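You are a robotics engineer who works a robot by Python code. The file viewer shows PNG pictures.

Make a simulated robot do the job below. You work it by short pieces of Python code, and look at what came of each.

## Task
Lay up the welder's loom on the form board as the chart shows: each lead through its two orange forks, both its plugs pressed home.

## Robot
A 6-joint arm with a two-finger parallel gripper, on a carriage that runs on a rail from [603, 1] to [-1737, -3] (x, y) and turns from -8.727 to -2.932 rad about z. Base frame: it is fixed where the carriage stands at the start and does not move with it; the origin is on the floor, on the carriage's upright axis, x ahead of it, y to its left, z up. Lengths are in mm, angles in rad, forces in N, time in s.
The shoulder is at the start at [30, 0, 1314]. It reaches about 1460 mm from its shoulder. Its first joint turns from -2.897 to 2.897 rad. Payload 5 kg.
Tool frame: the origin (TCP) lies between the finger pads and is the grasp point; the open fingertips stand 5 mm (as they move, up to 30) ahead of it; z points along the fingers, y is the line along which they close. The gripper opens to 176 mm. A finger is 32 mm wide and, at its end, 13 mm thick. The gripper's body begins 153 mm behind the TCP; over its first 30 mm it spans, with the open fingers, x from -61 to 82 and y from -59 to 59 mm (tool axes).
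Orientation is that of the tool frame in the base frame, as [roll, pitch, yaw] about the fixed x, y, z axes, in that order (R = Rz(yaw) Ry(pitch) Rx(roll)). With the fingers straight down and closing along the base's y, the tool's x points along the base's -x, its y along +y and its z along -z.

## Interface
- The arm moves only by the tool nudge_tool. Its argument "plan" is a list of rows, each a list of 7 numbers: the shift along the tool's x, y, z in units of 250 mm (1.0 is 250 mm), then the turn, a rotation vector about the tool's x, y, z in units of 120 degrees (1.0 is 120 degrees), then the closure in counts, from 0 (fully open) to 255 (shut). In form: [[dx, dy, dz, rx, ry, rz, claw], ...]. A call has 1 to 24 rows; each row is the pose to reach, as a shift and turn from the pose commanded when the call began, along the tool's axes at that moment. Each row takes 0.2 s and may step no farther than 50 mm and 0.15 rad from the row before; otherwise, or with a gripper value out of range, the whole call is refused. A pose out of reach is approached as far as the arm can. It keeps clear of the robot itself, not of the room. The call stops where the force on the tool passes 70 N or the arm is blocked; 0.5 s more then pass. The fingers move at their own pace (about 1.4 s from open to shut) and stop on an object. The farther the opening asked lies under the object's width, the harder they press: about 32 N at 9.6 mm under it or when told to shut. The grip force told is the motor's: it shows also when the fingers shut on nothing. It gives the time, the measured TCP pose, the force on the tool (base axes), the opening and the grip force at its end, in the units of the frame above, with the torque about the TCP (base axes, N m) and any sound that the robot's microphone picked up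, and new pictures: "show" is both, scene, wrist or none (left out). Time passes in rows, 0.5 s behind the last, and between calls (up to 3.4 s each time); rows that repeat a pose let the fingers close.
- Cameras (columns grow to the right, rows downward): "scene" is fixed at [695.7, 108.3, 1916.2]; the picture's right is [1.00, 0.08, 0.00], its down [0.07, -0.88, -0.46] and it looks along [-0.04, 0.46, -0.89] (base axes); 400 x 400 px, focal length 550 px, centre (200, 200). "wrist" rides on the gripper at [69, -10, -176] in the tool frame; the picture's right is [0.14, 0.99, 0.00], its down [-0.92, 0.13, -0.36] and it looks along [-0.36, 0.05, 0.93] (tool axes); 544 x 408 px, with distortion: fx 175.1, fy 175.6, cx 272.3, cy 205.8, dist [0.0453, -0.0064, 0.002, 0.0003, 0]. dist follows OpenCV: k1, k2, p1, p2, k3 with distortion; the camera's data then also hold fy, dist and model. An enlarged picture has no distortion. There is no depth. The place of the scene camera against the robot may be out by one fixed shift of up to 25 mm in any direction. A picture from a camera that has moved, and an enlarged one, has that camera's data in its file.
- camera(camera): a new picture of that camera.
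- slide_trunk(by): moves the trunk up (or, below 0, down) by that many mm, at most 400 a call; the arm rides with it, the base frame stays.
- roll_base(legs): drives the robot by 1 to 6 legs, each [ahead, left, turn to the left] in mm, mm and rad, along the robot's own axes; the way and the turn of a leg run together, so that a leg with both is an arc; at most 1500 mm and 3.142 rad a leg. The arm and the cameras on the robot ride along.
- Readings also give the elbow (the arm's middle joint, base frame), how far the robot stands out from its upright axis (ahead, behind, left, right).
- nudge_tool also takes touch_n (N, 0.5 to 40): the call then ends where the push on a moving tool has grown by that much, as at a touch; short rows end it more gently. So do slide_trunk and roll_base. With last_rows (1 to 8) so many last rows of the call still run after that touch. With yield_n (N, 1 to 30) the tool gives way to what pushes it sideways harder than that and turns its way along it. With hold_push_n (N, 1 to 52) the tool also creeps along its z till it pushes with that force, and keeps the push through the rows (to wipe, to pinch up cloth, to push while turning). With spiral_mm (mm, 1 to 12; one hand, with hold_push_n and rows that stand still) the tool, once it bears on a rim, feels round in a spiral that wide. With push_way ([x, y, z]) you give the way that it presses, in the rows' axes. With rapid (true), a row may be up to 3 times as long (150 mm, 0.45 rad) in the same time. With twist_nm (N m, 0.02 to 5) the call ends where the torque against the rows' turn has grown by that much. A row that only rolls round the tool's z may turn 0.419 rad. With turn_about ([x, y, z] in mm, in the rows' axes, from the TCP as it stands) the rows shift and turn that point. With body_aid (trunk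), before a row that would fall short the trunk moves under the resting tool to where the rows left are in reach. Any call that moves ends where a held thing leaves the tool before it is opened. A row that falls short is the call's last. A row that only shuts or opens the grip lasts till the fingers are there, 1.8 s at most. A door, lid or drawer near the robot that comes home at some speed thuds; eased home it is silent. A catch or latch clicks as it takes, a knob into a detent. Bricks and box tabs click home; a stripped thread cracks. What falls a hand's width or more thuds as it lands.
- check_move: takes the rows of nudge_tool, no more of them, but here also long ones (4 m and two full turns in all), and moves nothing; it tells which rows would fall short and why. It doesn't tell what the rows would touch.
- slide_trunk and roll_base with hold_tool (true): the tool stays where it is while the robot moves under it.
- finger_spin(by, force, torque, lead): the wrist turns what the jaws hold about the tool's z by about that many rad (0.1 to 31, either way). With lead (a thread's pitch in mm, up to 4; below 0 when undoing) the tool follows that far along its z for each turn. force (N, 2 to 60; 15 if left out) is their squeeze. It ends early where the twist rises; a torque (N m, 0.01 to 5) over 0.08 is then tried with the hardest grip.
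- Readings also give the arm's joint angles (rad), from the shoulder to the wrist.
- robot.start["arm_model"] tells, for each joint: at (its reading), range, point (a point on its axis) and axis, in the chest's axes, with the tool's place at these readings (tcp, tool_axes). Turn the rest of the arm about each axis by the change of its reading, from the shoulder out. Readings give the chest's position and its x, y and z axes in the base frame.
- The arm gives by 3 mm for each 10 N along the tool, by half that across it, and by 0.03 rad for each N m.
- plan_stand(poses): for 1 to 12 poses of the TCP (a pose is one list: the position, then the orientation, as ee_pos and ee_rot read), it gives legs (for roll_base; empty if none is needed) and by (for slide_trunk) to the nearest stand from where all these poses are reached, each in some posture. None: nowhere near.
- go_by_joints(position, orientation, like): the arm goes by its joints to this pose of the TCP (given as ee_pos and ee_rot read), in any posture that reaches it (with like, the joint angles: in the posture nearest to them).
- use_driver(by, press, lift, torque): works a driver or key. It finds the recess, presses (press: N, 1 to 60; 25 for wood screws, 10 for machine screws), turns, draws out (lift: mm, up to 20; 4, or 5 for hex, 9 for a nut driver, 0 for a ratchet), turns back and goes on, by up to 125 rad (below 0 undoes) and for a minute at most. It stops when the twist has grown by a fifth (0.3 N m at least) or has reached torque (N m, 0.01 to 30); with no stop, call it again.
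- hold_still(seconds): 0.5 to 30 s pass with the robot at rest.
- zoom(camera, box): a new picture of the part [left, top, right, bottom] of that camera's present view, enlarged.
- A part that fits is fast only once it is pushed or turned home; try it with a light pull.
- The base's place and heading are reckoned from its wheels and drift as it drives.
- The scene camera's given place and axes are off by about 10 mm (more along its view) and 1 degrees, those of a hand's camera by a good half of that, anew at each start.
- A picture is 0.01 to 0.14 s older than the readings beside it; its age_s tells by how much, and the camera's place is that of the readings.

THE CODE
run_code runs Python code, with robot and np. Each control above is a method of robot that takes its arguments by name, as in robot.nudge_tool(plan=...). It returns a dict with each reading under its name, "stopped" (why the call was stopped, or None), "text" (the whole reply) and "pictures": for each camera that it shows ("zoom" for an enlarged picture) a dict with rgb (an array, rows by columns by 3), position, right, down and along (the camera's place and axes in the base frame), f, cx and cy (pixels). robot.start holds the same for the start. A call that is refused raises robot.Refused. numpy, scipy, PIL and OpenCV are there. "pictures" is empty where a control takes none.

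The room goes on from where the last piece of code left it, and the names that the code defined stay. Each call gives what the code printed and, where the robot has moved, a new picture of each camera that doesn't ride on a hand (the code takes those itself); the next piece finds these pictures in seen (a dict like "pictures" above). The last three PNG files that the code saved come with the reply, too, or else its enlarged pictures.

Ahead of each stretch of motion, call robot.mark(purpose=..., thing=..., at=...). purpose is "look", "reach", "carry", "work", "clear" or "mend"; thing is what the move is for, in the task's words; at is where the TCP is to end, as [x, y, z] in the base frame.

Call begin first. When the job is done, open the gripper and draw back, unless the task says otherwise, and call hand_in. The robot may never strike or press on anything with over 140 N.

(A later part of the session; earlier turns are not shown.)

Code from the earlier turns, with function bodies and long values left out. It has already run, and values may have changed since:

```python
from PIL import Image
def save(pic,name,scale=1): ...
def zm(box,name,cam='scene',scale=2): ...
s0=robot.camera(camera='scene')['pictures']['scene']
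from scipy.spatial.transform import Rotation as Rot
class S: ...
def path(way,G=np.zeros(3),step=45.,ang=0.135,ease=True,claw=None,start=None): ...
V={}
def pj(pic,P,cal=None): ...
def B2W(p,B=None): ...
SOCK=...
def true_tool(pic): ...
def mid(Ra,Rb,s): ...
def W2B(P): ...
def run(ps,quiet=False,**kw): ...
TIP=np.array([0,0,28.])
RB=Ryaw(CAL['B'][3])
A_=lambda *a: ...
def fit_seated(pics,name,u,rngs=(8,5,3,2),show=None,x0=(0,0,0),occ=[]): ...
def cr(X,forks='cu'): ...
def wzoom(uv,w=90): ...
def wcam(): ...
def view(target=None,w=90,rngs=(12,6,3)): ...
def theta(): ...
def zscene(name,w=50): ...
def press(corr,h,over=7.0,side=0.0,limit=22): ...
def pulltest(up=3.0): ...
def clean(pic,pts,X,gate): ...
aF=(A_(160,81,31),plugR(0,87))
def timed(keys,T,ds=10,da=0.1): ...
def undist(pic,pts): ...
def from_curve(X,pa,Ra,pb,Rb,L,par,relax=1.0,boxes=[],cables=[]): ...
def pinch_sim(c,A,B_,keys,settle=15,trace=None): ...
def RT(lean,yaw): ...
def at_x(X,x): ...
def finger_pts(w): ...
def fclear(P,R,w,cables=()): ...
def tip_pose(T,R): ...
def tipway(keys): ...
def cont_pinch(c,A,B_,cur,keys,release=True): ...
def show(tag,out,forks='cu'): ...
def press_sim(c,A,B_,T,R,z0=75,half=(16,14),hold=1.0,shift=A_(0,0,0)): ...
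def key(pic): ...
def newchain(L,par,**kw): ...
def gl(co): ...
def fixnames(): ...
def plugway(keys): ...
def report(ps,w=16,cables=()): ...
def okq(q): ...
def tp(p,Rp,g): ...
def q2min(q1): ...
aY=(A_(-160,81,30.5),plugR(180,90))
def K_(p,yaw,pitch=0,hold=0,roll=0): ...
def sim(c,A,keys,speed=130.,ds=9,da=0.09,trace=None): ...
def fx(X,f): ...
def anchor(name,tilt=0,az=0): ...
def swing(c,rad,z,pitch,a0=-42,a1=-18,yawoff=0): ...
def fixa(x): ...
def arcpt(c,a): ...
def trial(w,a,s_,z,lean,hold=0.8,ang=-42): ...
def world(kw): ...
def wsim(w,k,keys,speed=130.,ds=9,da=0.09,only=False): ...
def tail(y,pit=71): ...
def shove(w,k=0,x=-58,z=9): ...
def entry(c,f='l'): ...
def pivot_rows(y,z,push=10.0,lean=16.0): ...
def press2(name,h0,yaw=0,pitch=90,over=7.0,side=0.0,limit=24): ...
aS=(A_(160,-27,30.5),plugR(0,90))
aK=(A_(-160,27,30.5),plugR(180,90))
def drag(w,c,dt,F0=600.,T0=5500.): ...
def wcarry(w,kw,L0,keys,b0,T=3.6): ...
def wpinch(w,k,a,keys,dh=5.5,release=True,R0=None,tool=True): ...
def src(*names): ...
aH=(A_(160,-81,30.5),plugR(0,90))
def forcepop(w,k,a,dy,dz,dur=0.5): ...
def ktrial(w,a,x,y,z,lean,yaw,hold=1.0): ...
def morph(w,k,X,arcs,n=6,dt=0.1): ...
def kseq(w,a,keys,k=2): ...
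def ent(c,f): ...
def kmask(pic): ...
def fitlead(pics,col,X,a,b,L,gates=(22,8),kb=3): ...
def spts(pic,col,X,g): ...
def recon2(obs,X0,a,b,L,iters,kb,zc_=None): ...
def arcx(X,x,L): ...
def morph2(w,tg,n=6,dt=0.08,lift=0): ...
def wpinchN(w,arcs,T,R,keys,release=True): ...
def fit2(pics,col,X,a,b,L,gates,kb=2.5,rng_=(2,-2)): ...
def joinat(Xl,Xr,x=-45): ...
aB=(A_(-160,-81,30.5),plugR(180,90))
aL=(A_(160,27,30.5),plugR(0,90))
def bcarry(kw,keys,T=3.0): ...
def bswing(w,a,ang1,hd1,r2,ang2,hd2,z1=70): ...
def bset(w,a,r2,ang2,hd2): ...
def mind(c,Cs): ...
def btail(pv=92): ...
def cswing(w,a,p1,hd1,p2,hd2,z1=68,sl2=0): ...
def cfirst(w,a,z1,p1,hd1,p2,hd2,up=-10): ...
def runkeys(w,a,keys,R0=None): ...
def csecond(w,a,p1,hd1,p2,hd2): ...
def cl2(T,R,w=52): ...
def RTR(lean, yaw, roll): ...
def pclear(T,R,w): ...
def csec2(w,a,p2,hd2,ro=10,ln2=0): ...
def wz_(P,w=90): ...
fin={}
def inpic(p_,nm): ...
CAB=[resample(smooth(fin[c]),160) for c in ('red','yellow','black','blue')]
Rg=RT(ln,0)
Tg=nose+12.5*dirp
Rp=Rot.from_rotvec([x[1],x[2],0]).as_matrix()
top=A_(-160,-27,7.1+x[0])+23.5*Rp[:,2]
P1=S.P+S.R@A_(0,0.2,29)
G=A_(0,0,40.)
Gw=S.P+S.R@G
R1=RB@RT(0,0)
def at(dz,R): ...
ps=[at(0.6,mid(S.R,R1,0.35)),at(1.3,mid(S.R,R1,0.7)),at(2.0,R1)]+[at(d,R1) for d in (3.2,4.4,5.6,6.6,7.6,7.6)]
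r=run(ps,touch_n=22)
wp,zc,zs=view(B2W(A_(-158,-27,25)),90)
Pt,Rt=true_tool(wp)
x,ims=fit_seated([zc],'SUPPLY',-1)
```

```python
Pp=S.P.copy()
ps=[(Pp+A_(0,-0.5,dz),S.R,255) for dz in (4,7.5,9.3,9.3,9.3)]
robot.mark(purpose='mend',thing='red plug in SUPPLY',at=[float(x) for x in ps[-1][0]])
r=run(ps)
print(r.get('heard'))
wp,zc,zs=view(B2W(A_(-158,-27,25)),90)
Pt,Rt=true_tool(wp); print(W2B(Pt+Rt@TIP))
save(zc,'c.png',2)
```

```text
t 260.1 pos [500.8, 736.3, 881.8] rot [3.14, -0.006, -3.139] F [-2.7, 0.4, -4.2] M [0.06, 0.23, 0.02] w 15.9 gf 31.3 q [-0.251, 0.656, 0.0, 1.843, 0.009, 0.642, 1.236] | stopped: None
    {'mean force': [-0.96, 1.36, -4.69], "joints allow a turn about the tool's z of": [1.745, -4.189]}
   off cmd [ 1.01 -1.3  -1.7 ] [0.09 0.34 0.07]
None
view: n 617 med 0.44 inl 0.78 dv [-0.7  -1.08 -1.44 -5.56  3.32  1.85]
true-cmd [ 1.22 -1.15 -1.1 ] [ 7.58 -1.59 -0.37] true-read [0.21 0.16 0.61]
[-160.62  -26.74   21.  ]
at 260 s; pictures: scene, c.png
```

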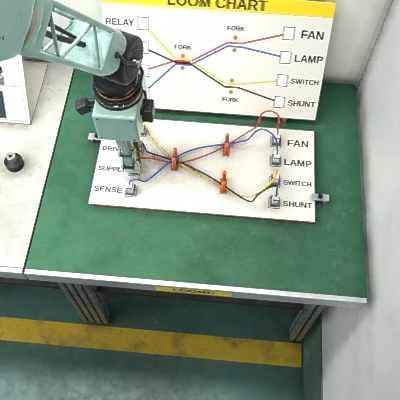

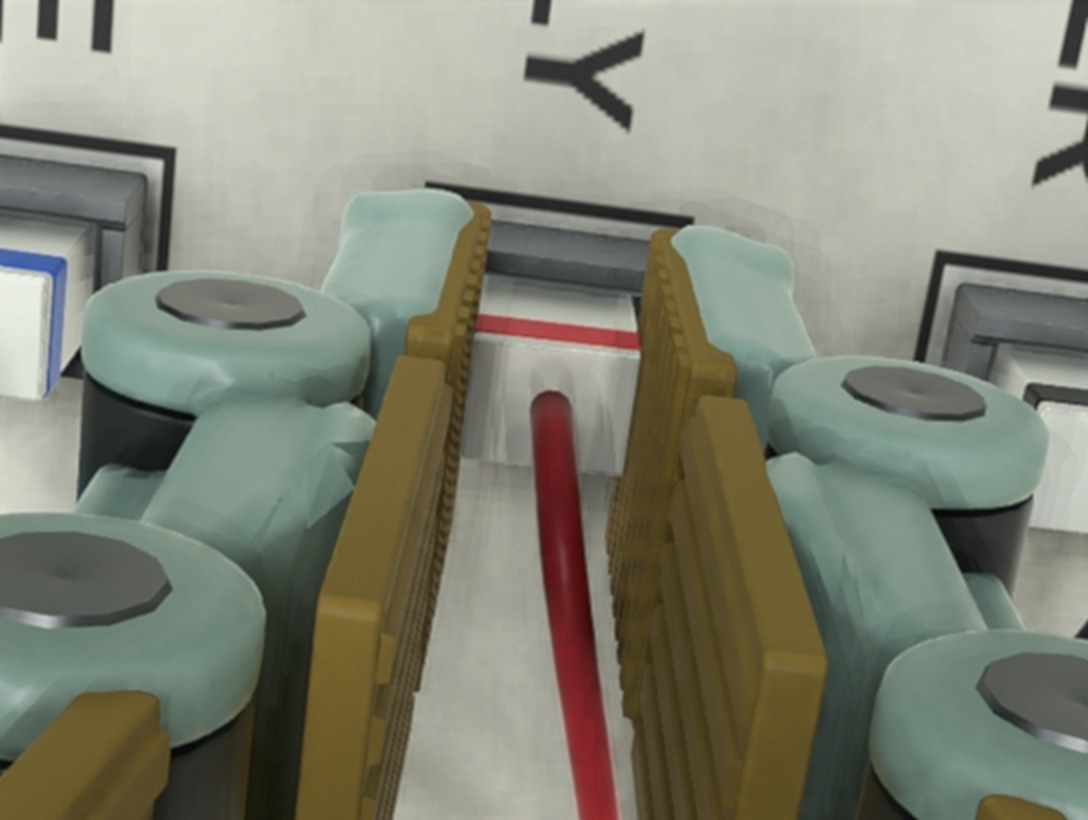

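```python
P1=S.P+A_(0,0,-2.6)
robot.mark(purpose='clear',thing='red plug in SUPPLY',at=[float(x) for x in P1])
r=run([(P1,S.R,255),(P1,S.R,211),(P1,S.R,211)])
wp,zc,zs=view(B2W(A_(-158,-27,25)),90)
x,ims=fit_seated([zc],'SUPPLY',-1)
save(wzoom((270,205),200),'b.png',2); ims[0].save('a.png')
```

```text
t 261.2 pos [500.8, 736.2, 882.0] rot [3.141, 0.0, -3.139] F [0.4, -0.1, 0.3] M [0.03, -0.01, -0.02] w 30.0 gf 0.1 q [-0.253, 0.656, 0.0, 1.845, 0.002, 0.641, 1.243] | stopped: None
    {'mean force': [-0.54, -0.09, 0.32], "joints allow a turn about the tool's z of": [1.745, -4.189]}
   off cmd [ 1.01 -1.4   1.1 ] [0.03 0.   0.07]
view: n 547 med 0.33 inl 0.75 dv [ 0.18  0.69 -1.49 -0.68 -0.93  0.66]
true-cmd [ 1.36 -0.86  1.91] [ 4.41 -0.44 -1.76] true-read [0.35 0.54 0.81]
SUPPLY above seat 4.75 lean about x, y [-0.51 -4.83] med 0.62
at 261 s; pictures: scene, b.png, a.png
```

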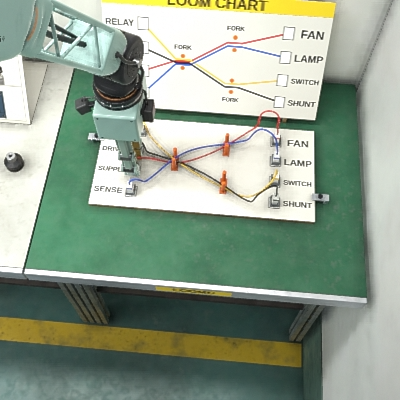

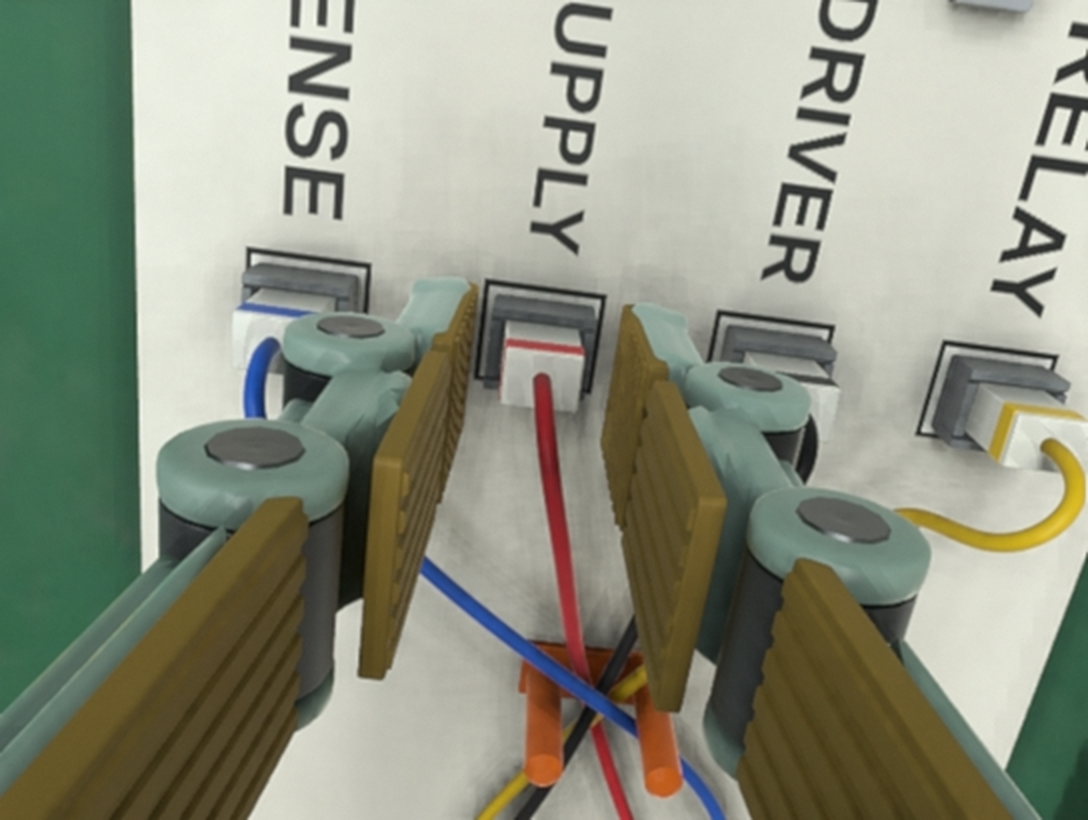

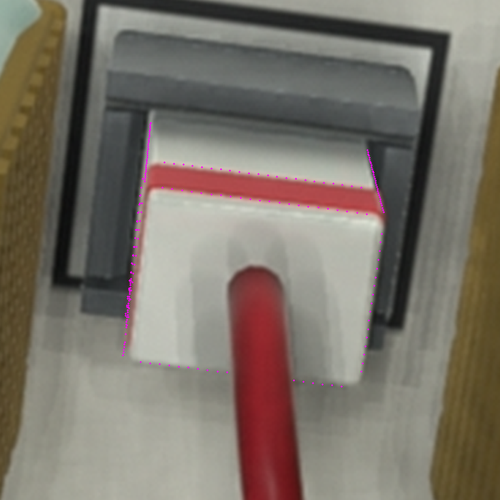

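```python
S.off=(A_(1.3,-1.0,1.2),np.eye(3))
ps=path(tipway([((-160.5,-27,70),RT(0,0)),((-168,-34,115),RT(0,3)),((-205,-60,165),RT(0,10))]),G=TIP,step=28,ang=0.1)
ps=[(P,R,211 if W2B(P+R@TIP)[2]<88 else 0) for P,R,c in ps]
report(ps,30,CAB)
robot.mark(purpose='clear',thing='red plug in SUPPLY',at=[float(x) for x in ps[-1][0]])
r=run(ps+[ps[-1]])
wp,zc,zs=view(B2W(A_(-70,0,20)),90)
for nm in SOCK:
    x,i_=fit_seated([zscene(nm,66),wz_((*SOCK[nm],20),90)],nm,-1 if SOCK[nm][0]<0 else 1)
zwF=[zc,wz_((-140,-50,20)),wz_((-140,50,20)),wz_((45,50,20)),wz_((45,-50,20)),wz_((140,50,50)),wz_((140,-60,50))]
zsF=[robot.zoom(camera='scene',box=b)['pictures']['zoom'] for b in ([120,112,205,197],[170,110,250,190],[225,105,305,185],[205,140,290,225])]
for col,a_,b_,L_ in [('red',(A_(-160,-27,30.5),aB[1]),aF,493),('yellow',aY,aS,519),('black',aK,aH,492),('blue',aB,aL,519)]:
    fin[col]=fit2(zsF+zwF,col,fin[col],a_,b_,L_,(6,4,3)); print(col,cr(fin[col],'cu' if col in('red','blue') else 'cl'))
im=Image.new('RGB',(1632,816),'white')
for i,P in enumerate([(-70,0,20),(45,50,20),(45,-50,20)]):
    uv=pj(s0,B2W(A_(*P)))[0]; z=robot.zoom(camera='scene',box=[float(uv[0]-30),float(uv[1]-30),float(uv[0]+30),float(uv[1]+30)])['pictures']['zoom']
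    im.paste(Image.fromarray(z['rgb']),(544*i,0)); im.paste(Image.fromarray(wz_(P,60)['rgb']),(544*i,408))
im.save('b.png')
zm([95,112,195,212],'c.png',scale=2)
zm([90,0,350,240],'a.png',scale=2)
```

```text
[-161.  -27.   36.] 211 {'chart': 144, 'wall': 419, 'posts': 70, 'board': 36, 'table': 48} {'cab0': 10.5, 'cab1': 49.8, 'cab2': 13.6, 'cab3': 18.8} [-0.26  1.84  0.    0.67  1.25]
[-161.  -27.   63.] 211 {'chart': 151, 'wall': 419, 'posts': 74, 'board': 63, 'table': 75} {'cab0': 16.4, 'cab1': 65.1, 'cab2': 26.4, 'cab3': 25.3} [-0.26  1.82  0.    0.71  1.25]
[-162.  -29.   90.] 0 {'chart': 164, 'wall': 420, 'posts': 88, 'board': 90, 'table': 102} {'cab0': 40.5, 'cab1': 79.9, 'cab2': 50.2, 'cab3': 45.4} [-0.26  1.81  0.    0.75  1.23]
[-168.  -34.  116.] 0 {'chart': 181, 'wall': 426, 'posts': 110, 'board': 116, 'table': 128} {'cab0': 65.9, 'cab1': 100.4, 'cab2': 76.8, 'cab3': 67.9} [-0.26  1.81  0.    0.79  1.2 ]
[-180.  -43.  139.] 0 {'chart': 199, 'wall': 437, 'posts': 135, 'board': 139, 'table': 151} {'cab0': 90.7, 'cab1': 123.9, 'cab2': 103.0, 'cab3': 89.6} [-0.28  1.82  0.    0.81  1.16]
[-197.  -54.  158.] 0 {'chart': 217, 'wall': 453, 'posts': 162, 'board': 158, 'table': 170} {'cab0': 113.6, 'cab1': 148.4, 'cab2': 128.1, 'cab3': 109.7} [-0.29  1.84  0.    0.83  1.13]
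[-205.  -60.  165.] 0 {'chart': 225, 'wall': 461, 'posts': 174, 'board': 165, 'table': 177} {'cab0': 123.6, 'cab1': 159.5, 'cab2': 139.1, 'cab3': 118.4} [-0.3   1.85  0.    0.83  1.12]
every row is in reach
t 263.2 pos [457.8, 702.1, 1024.9] rot [-3.141, 0.003, -2.971] F [-0.6, -0.1, -0.6] M [-0.01, -0.01, 0.02] w 176.0 gf 0.1 q [-0.3, 0.454, 0.0, 1.854, -0.002, 0.834, 1.122] | stopped: None
    {"joints allow a turn about the tool's z of": [1.745, -4.014]}
   off cmd [ 2.38 -2.24 -0.31] [-0.   -0.18 -0.3 ]
view: n 542 med 0.17 inl 0.92 dv [-1.53  0.04 -0.49 -1.02  0.76  2.11]
true-cmd [ 1.35 -2.39  0.44] [ 4.17 -2.99 -5.94] true-read [-1.03 -0.15  0.76]
SENSE above seat 0.22 lean about x, y [ 0.38 -0.5 ] med 0.36
SUPPLY above seat 0.42 lean about x, y [-1.19  0.03] med 0.56
DRIVER above seat -0.15 lean about x, y [-0.74 -1.03] med 0.69
RELAY above seat 0.23 lean about x, y [-0.13 -0.59] med 0.68
SHUNT above seat 0.78 lean about x, y [0.23 0.45] med 0.55
SWITCH above seat 0.45 lean about x, y [ 0.02 -0.93] med 0.55
LAMP above seat 0.51 lean about x, y [ 0.57 -0.73] med 0.58
FAN above seat 0.89 lean about x, y [ 0.49 -2.16] med 0.62
red {'c': [(-3.7, 9.7)], 'u': [(7.3, 12.9)]}
yellow {'c': [(3.0, 15.3)], 'l': [(-7.2, 8.1)]}
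black {'c': [(-2.8, 16.7)], 'l': [(-3.2, 10.7)]}
blue {'c': [(4.0, 17.6)], 'u': [(7.5, 11.9)]}
at 263 s; pictures: scene, b.png, c.png, a.png
```

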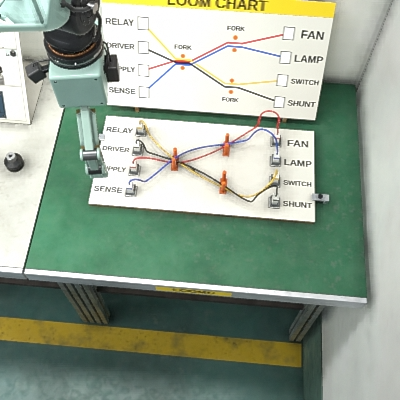

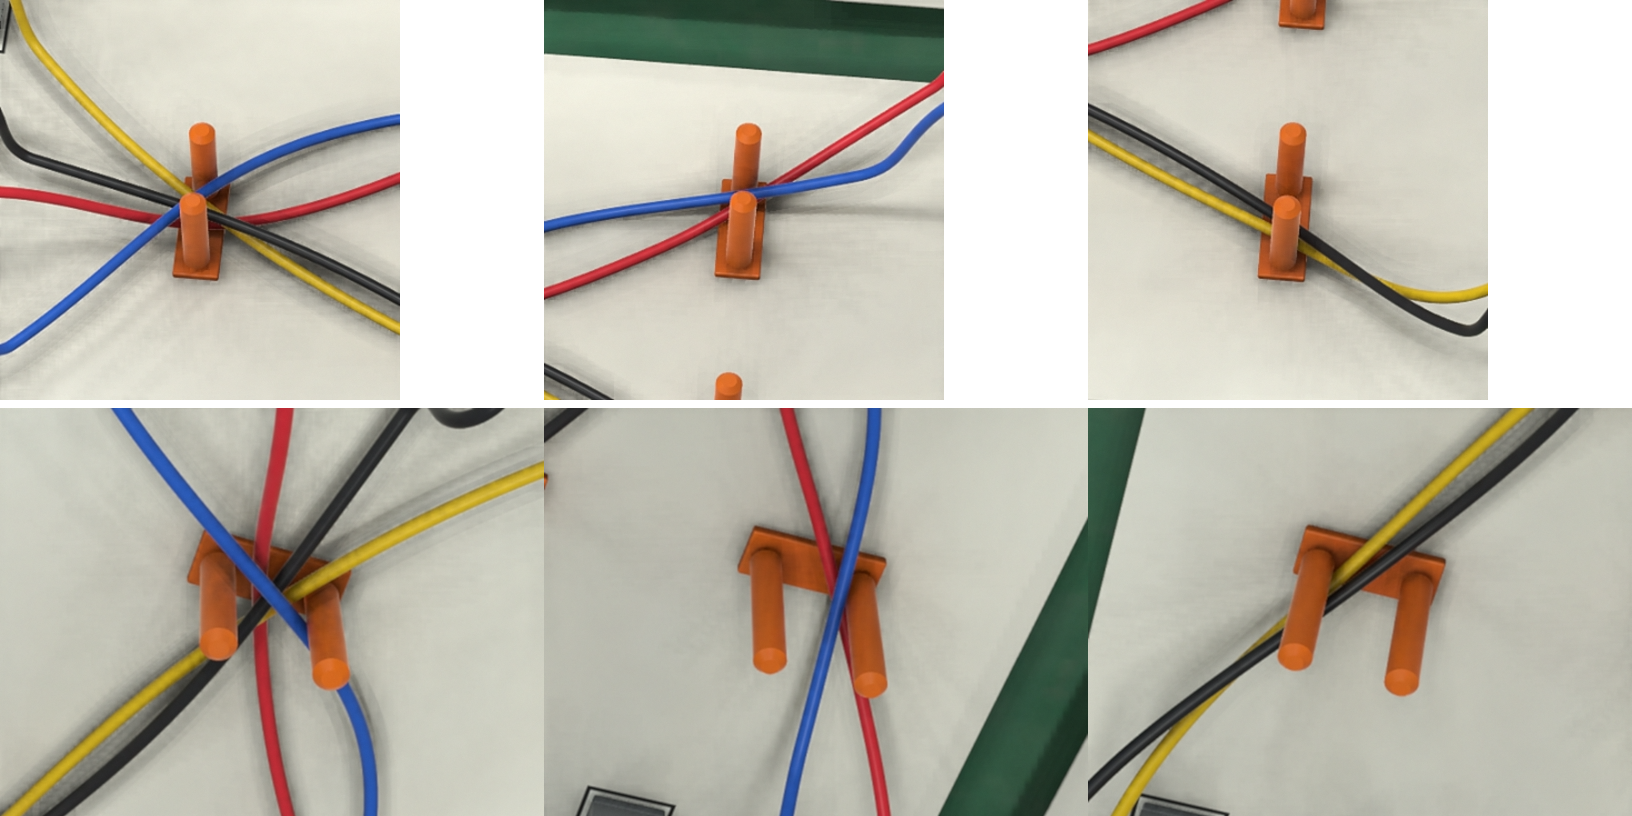

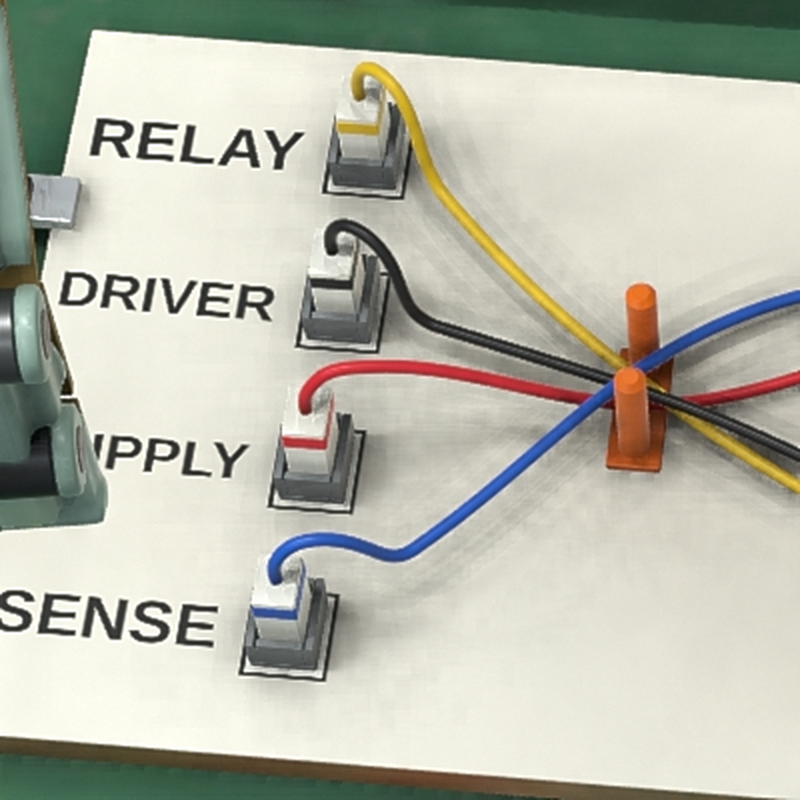

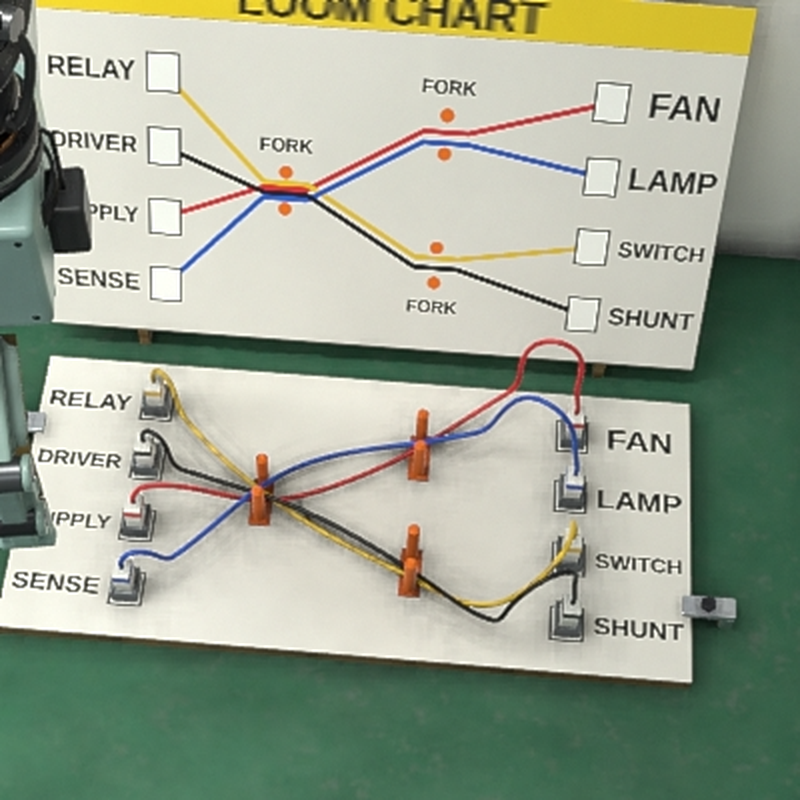

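Request:
hand_in()

```text
Handed in.
```

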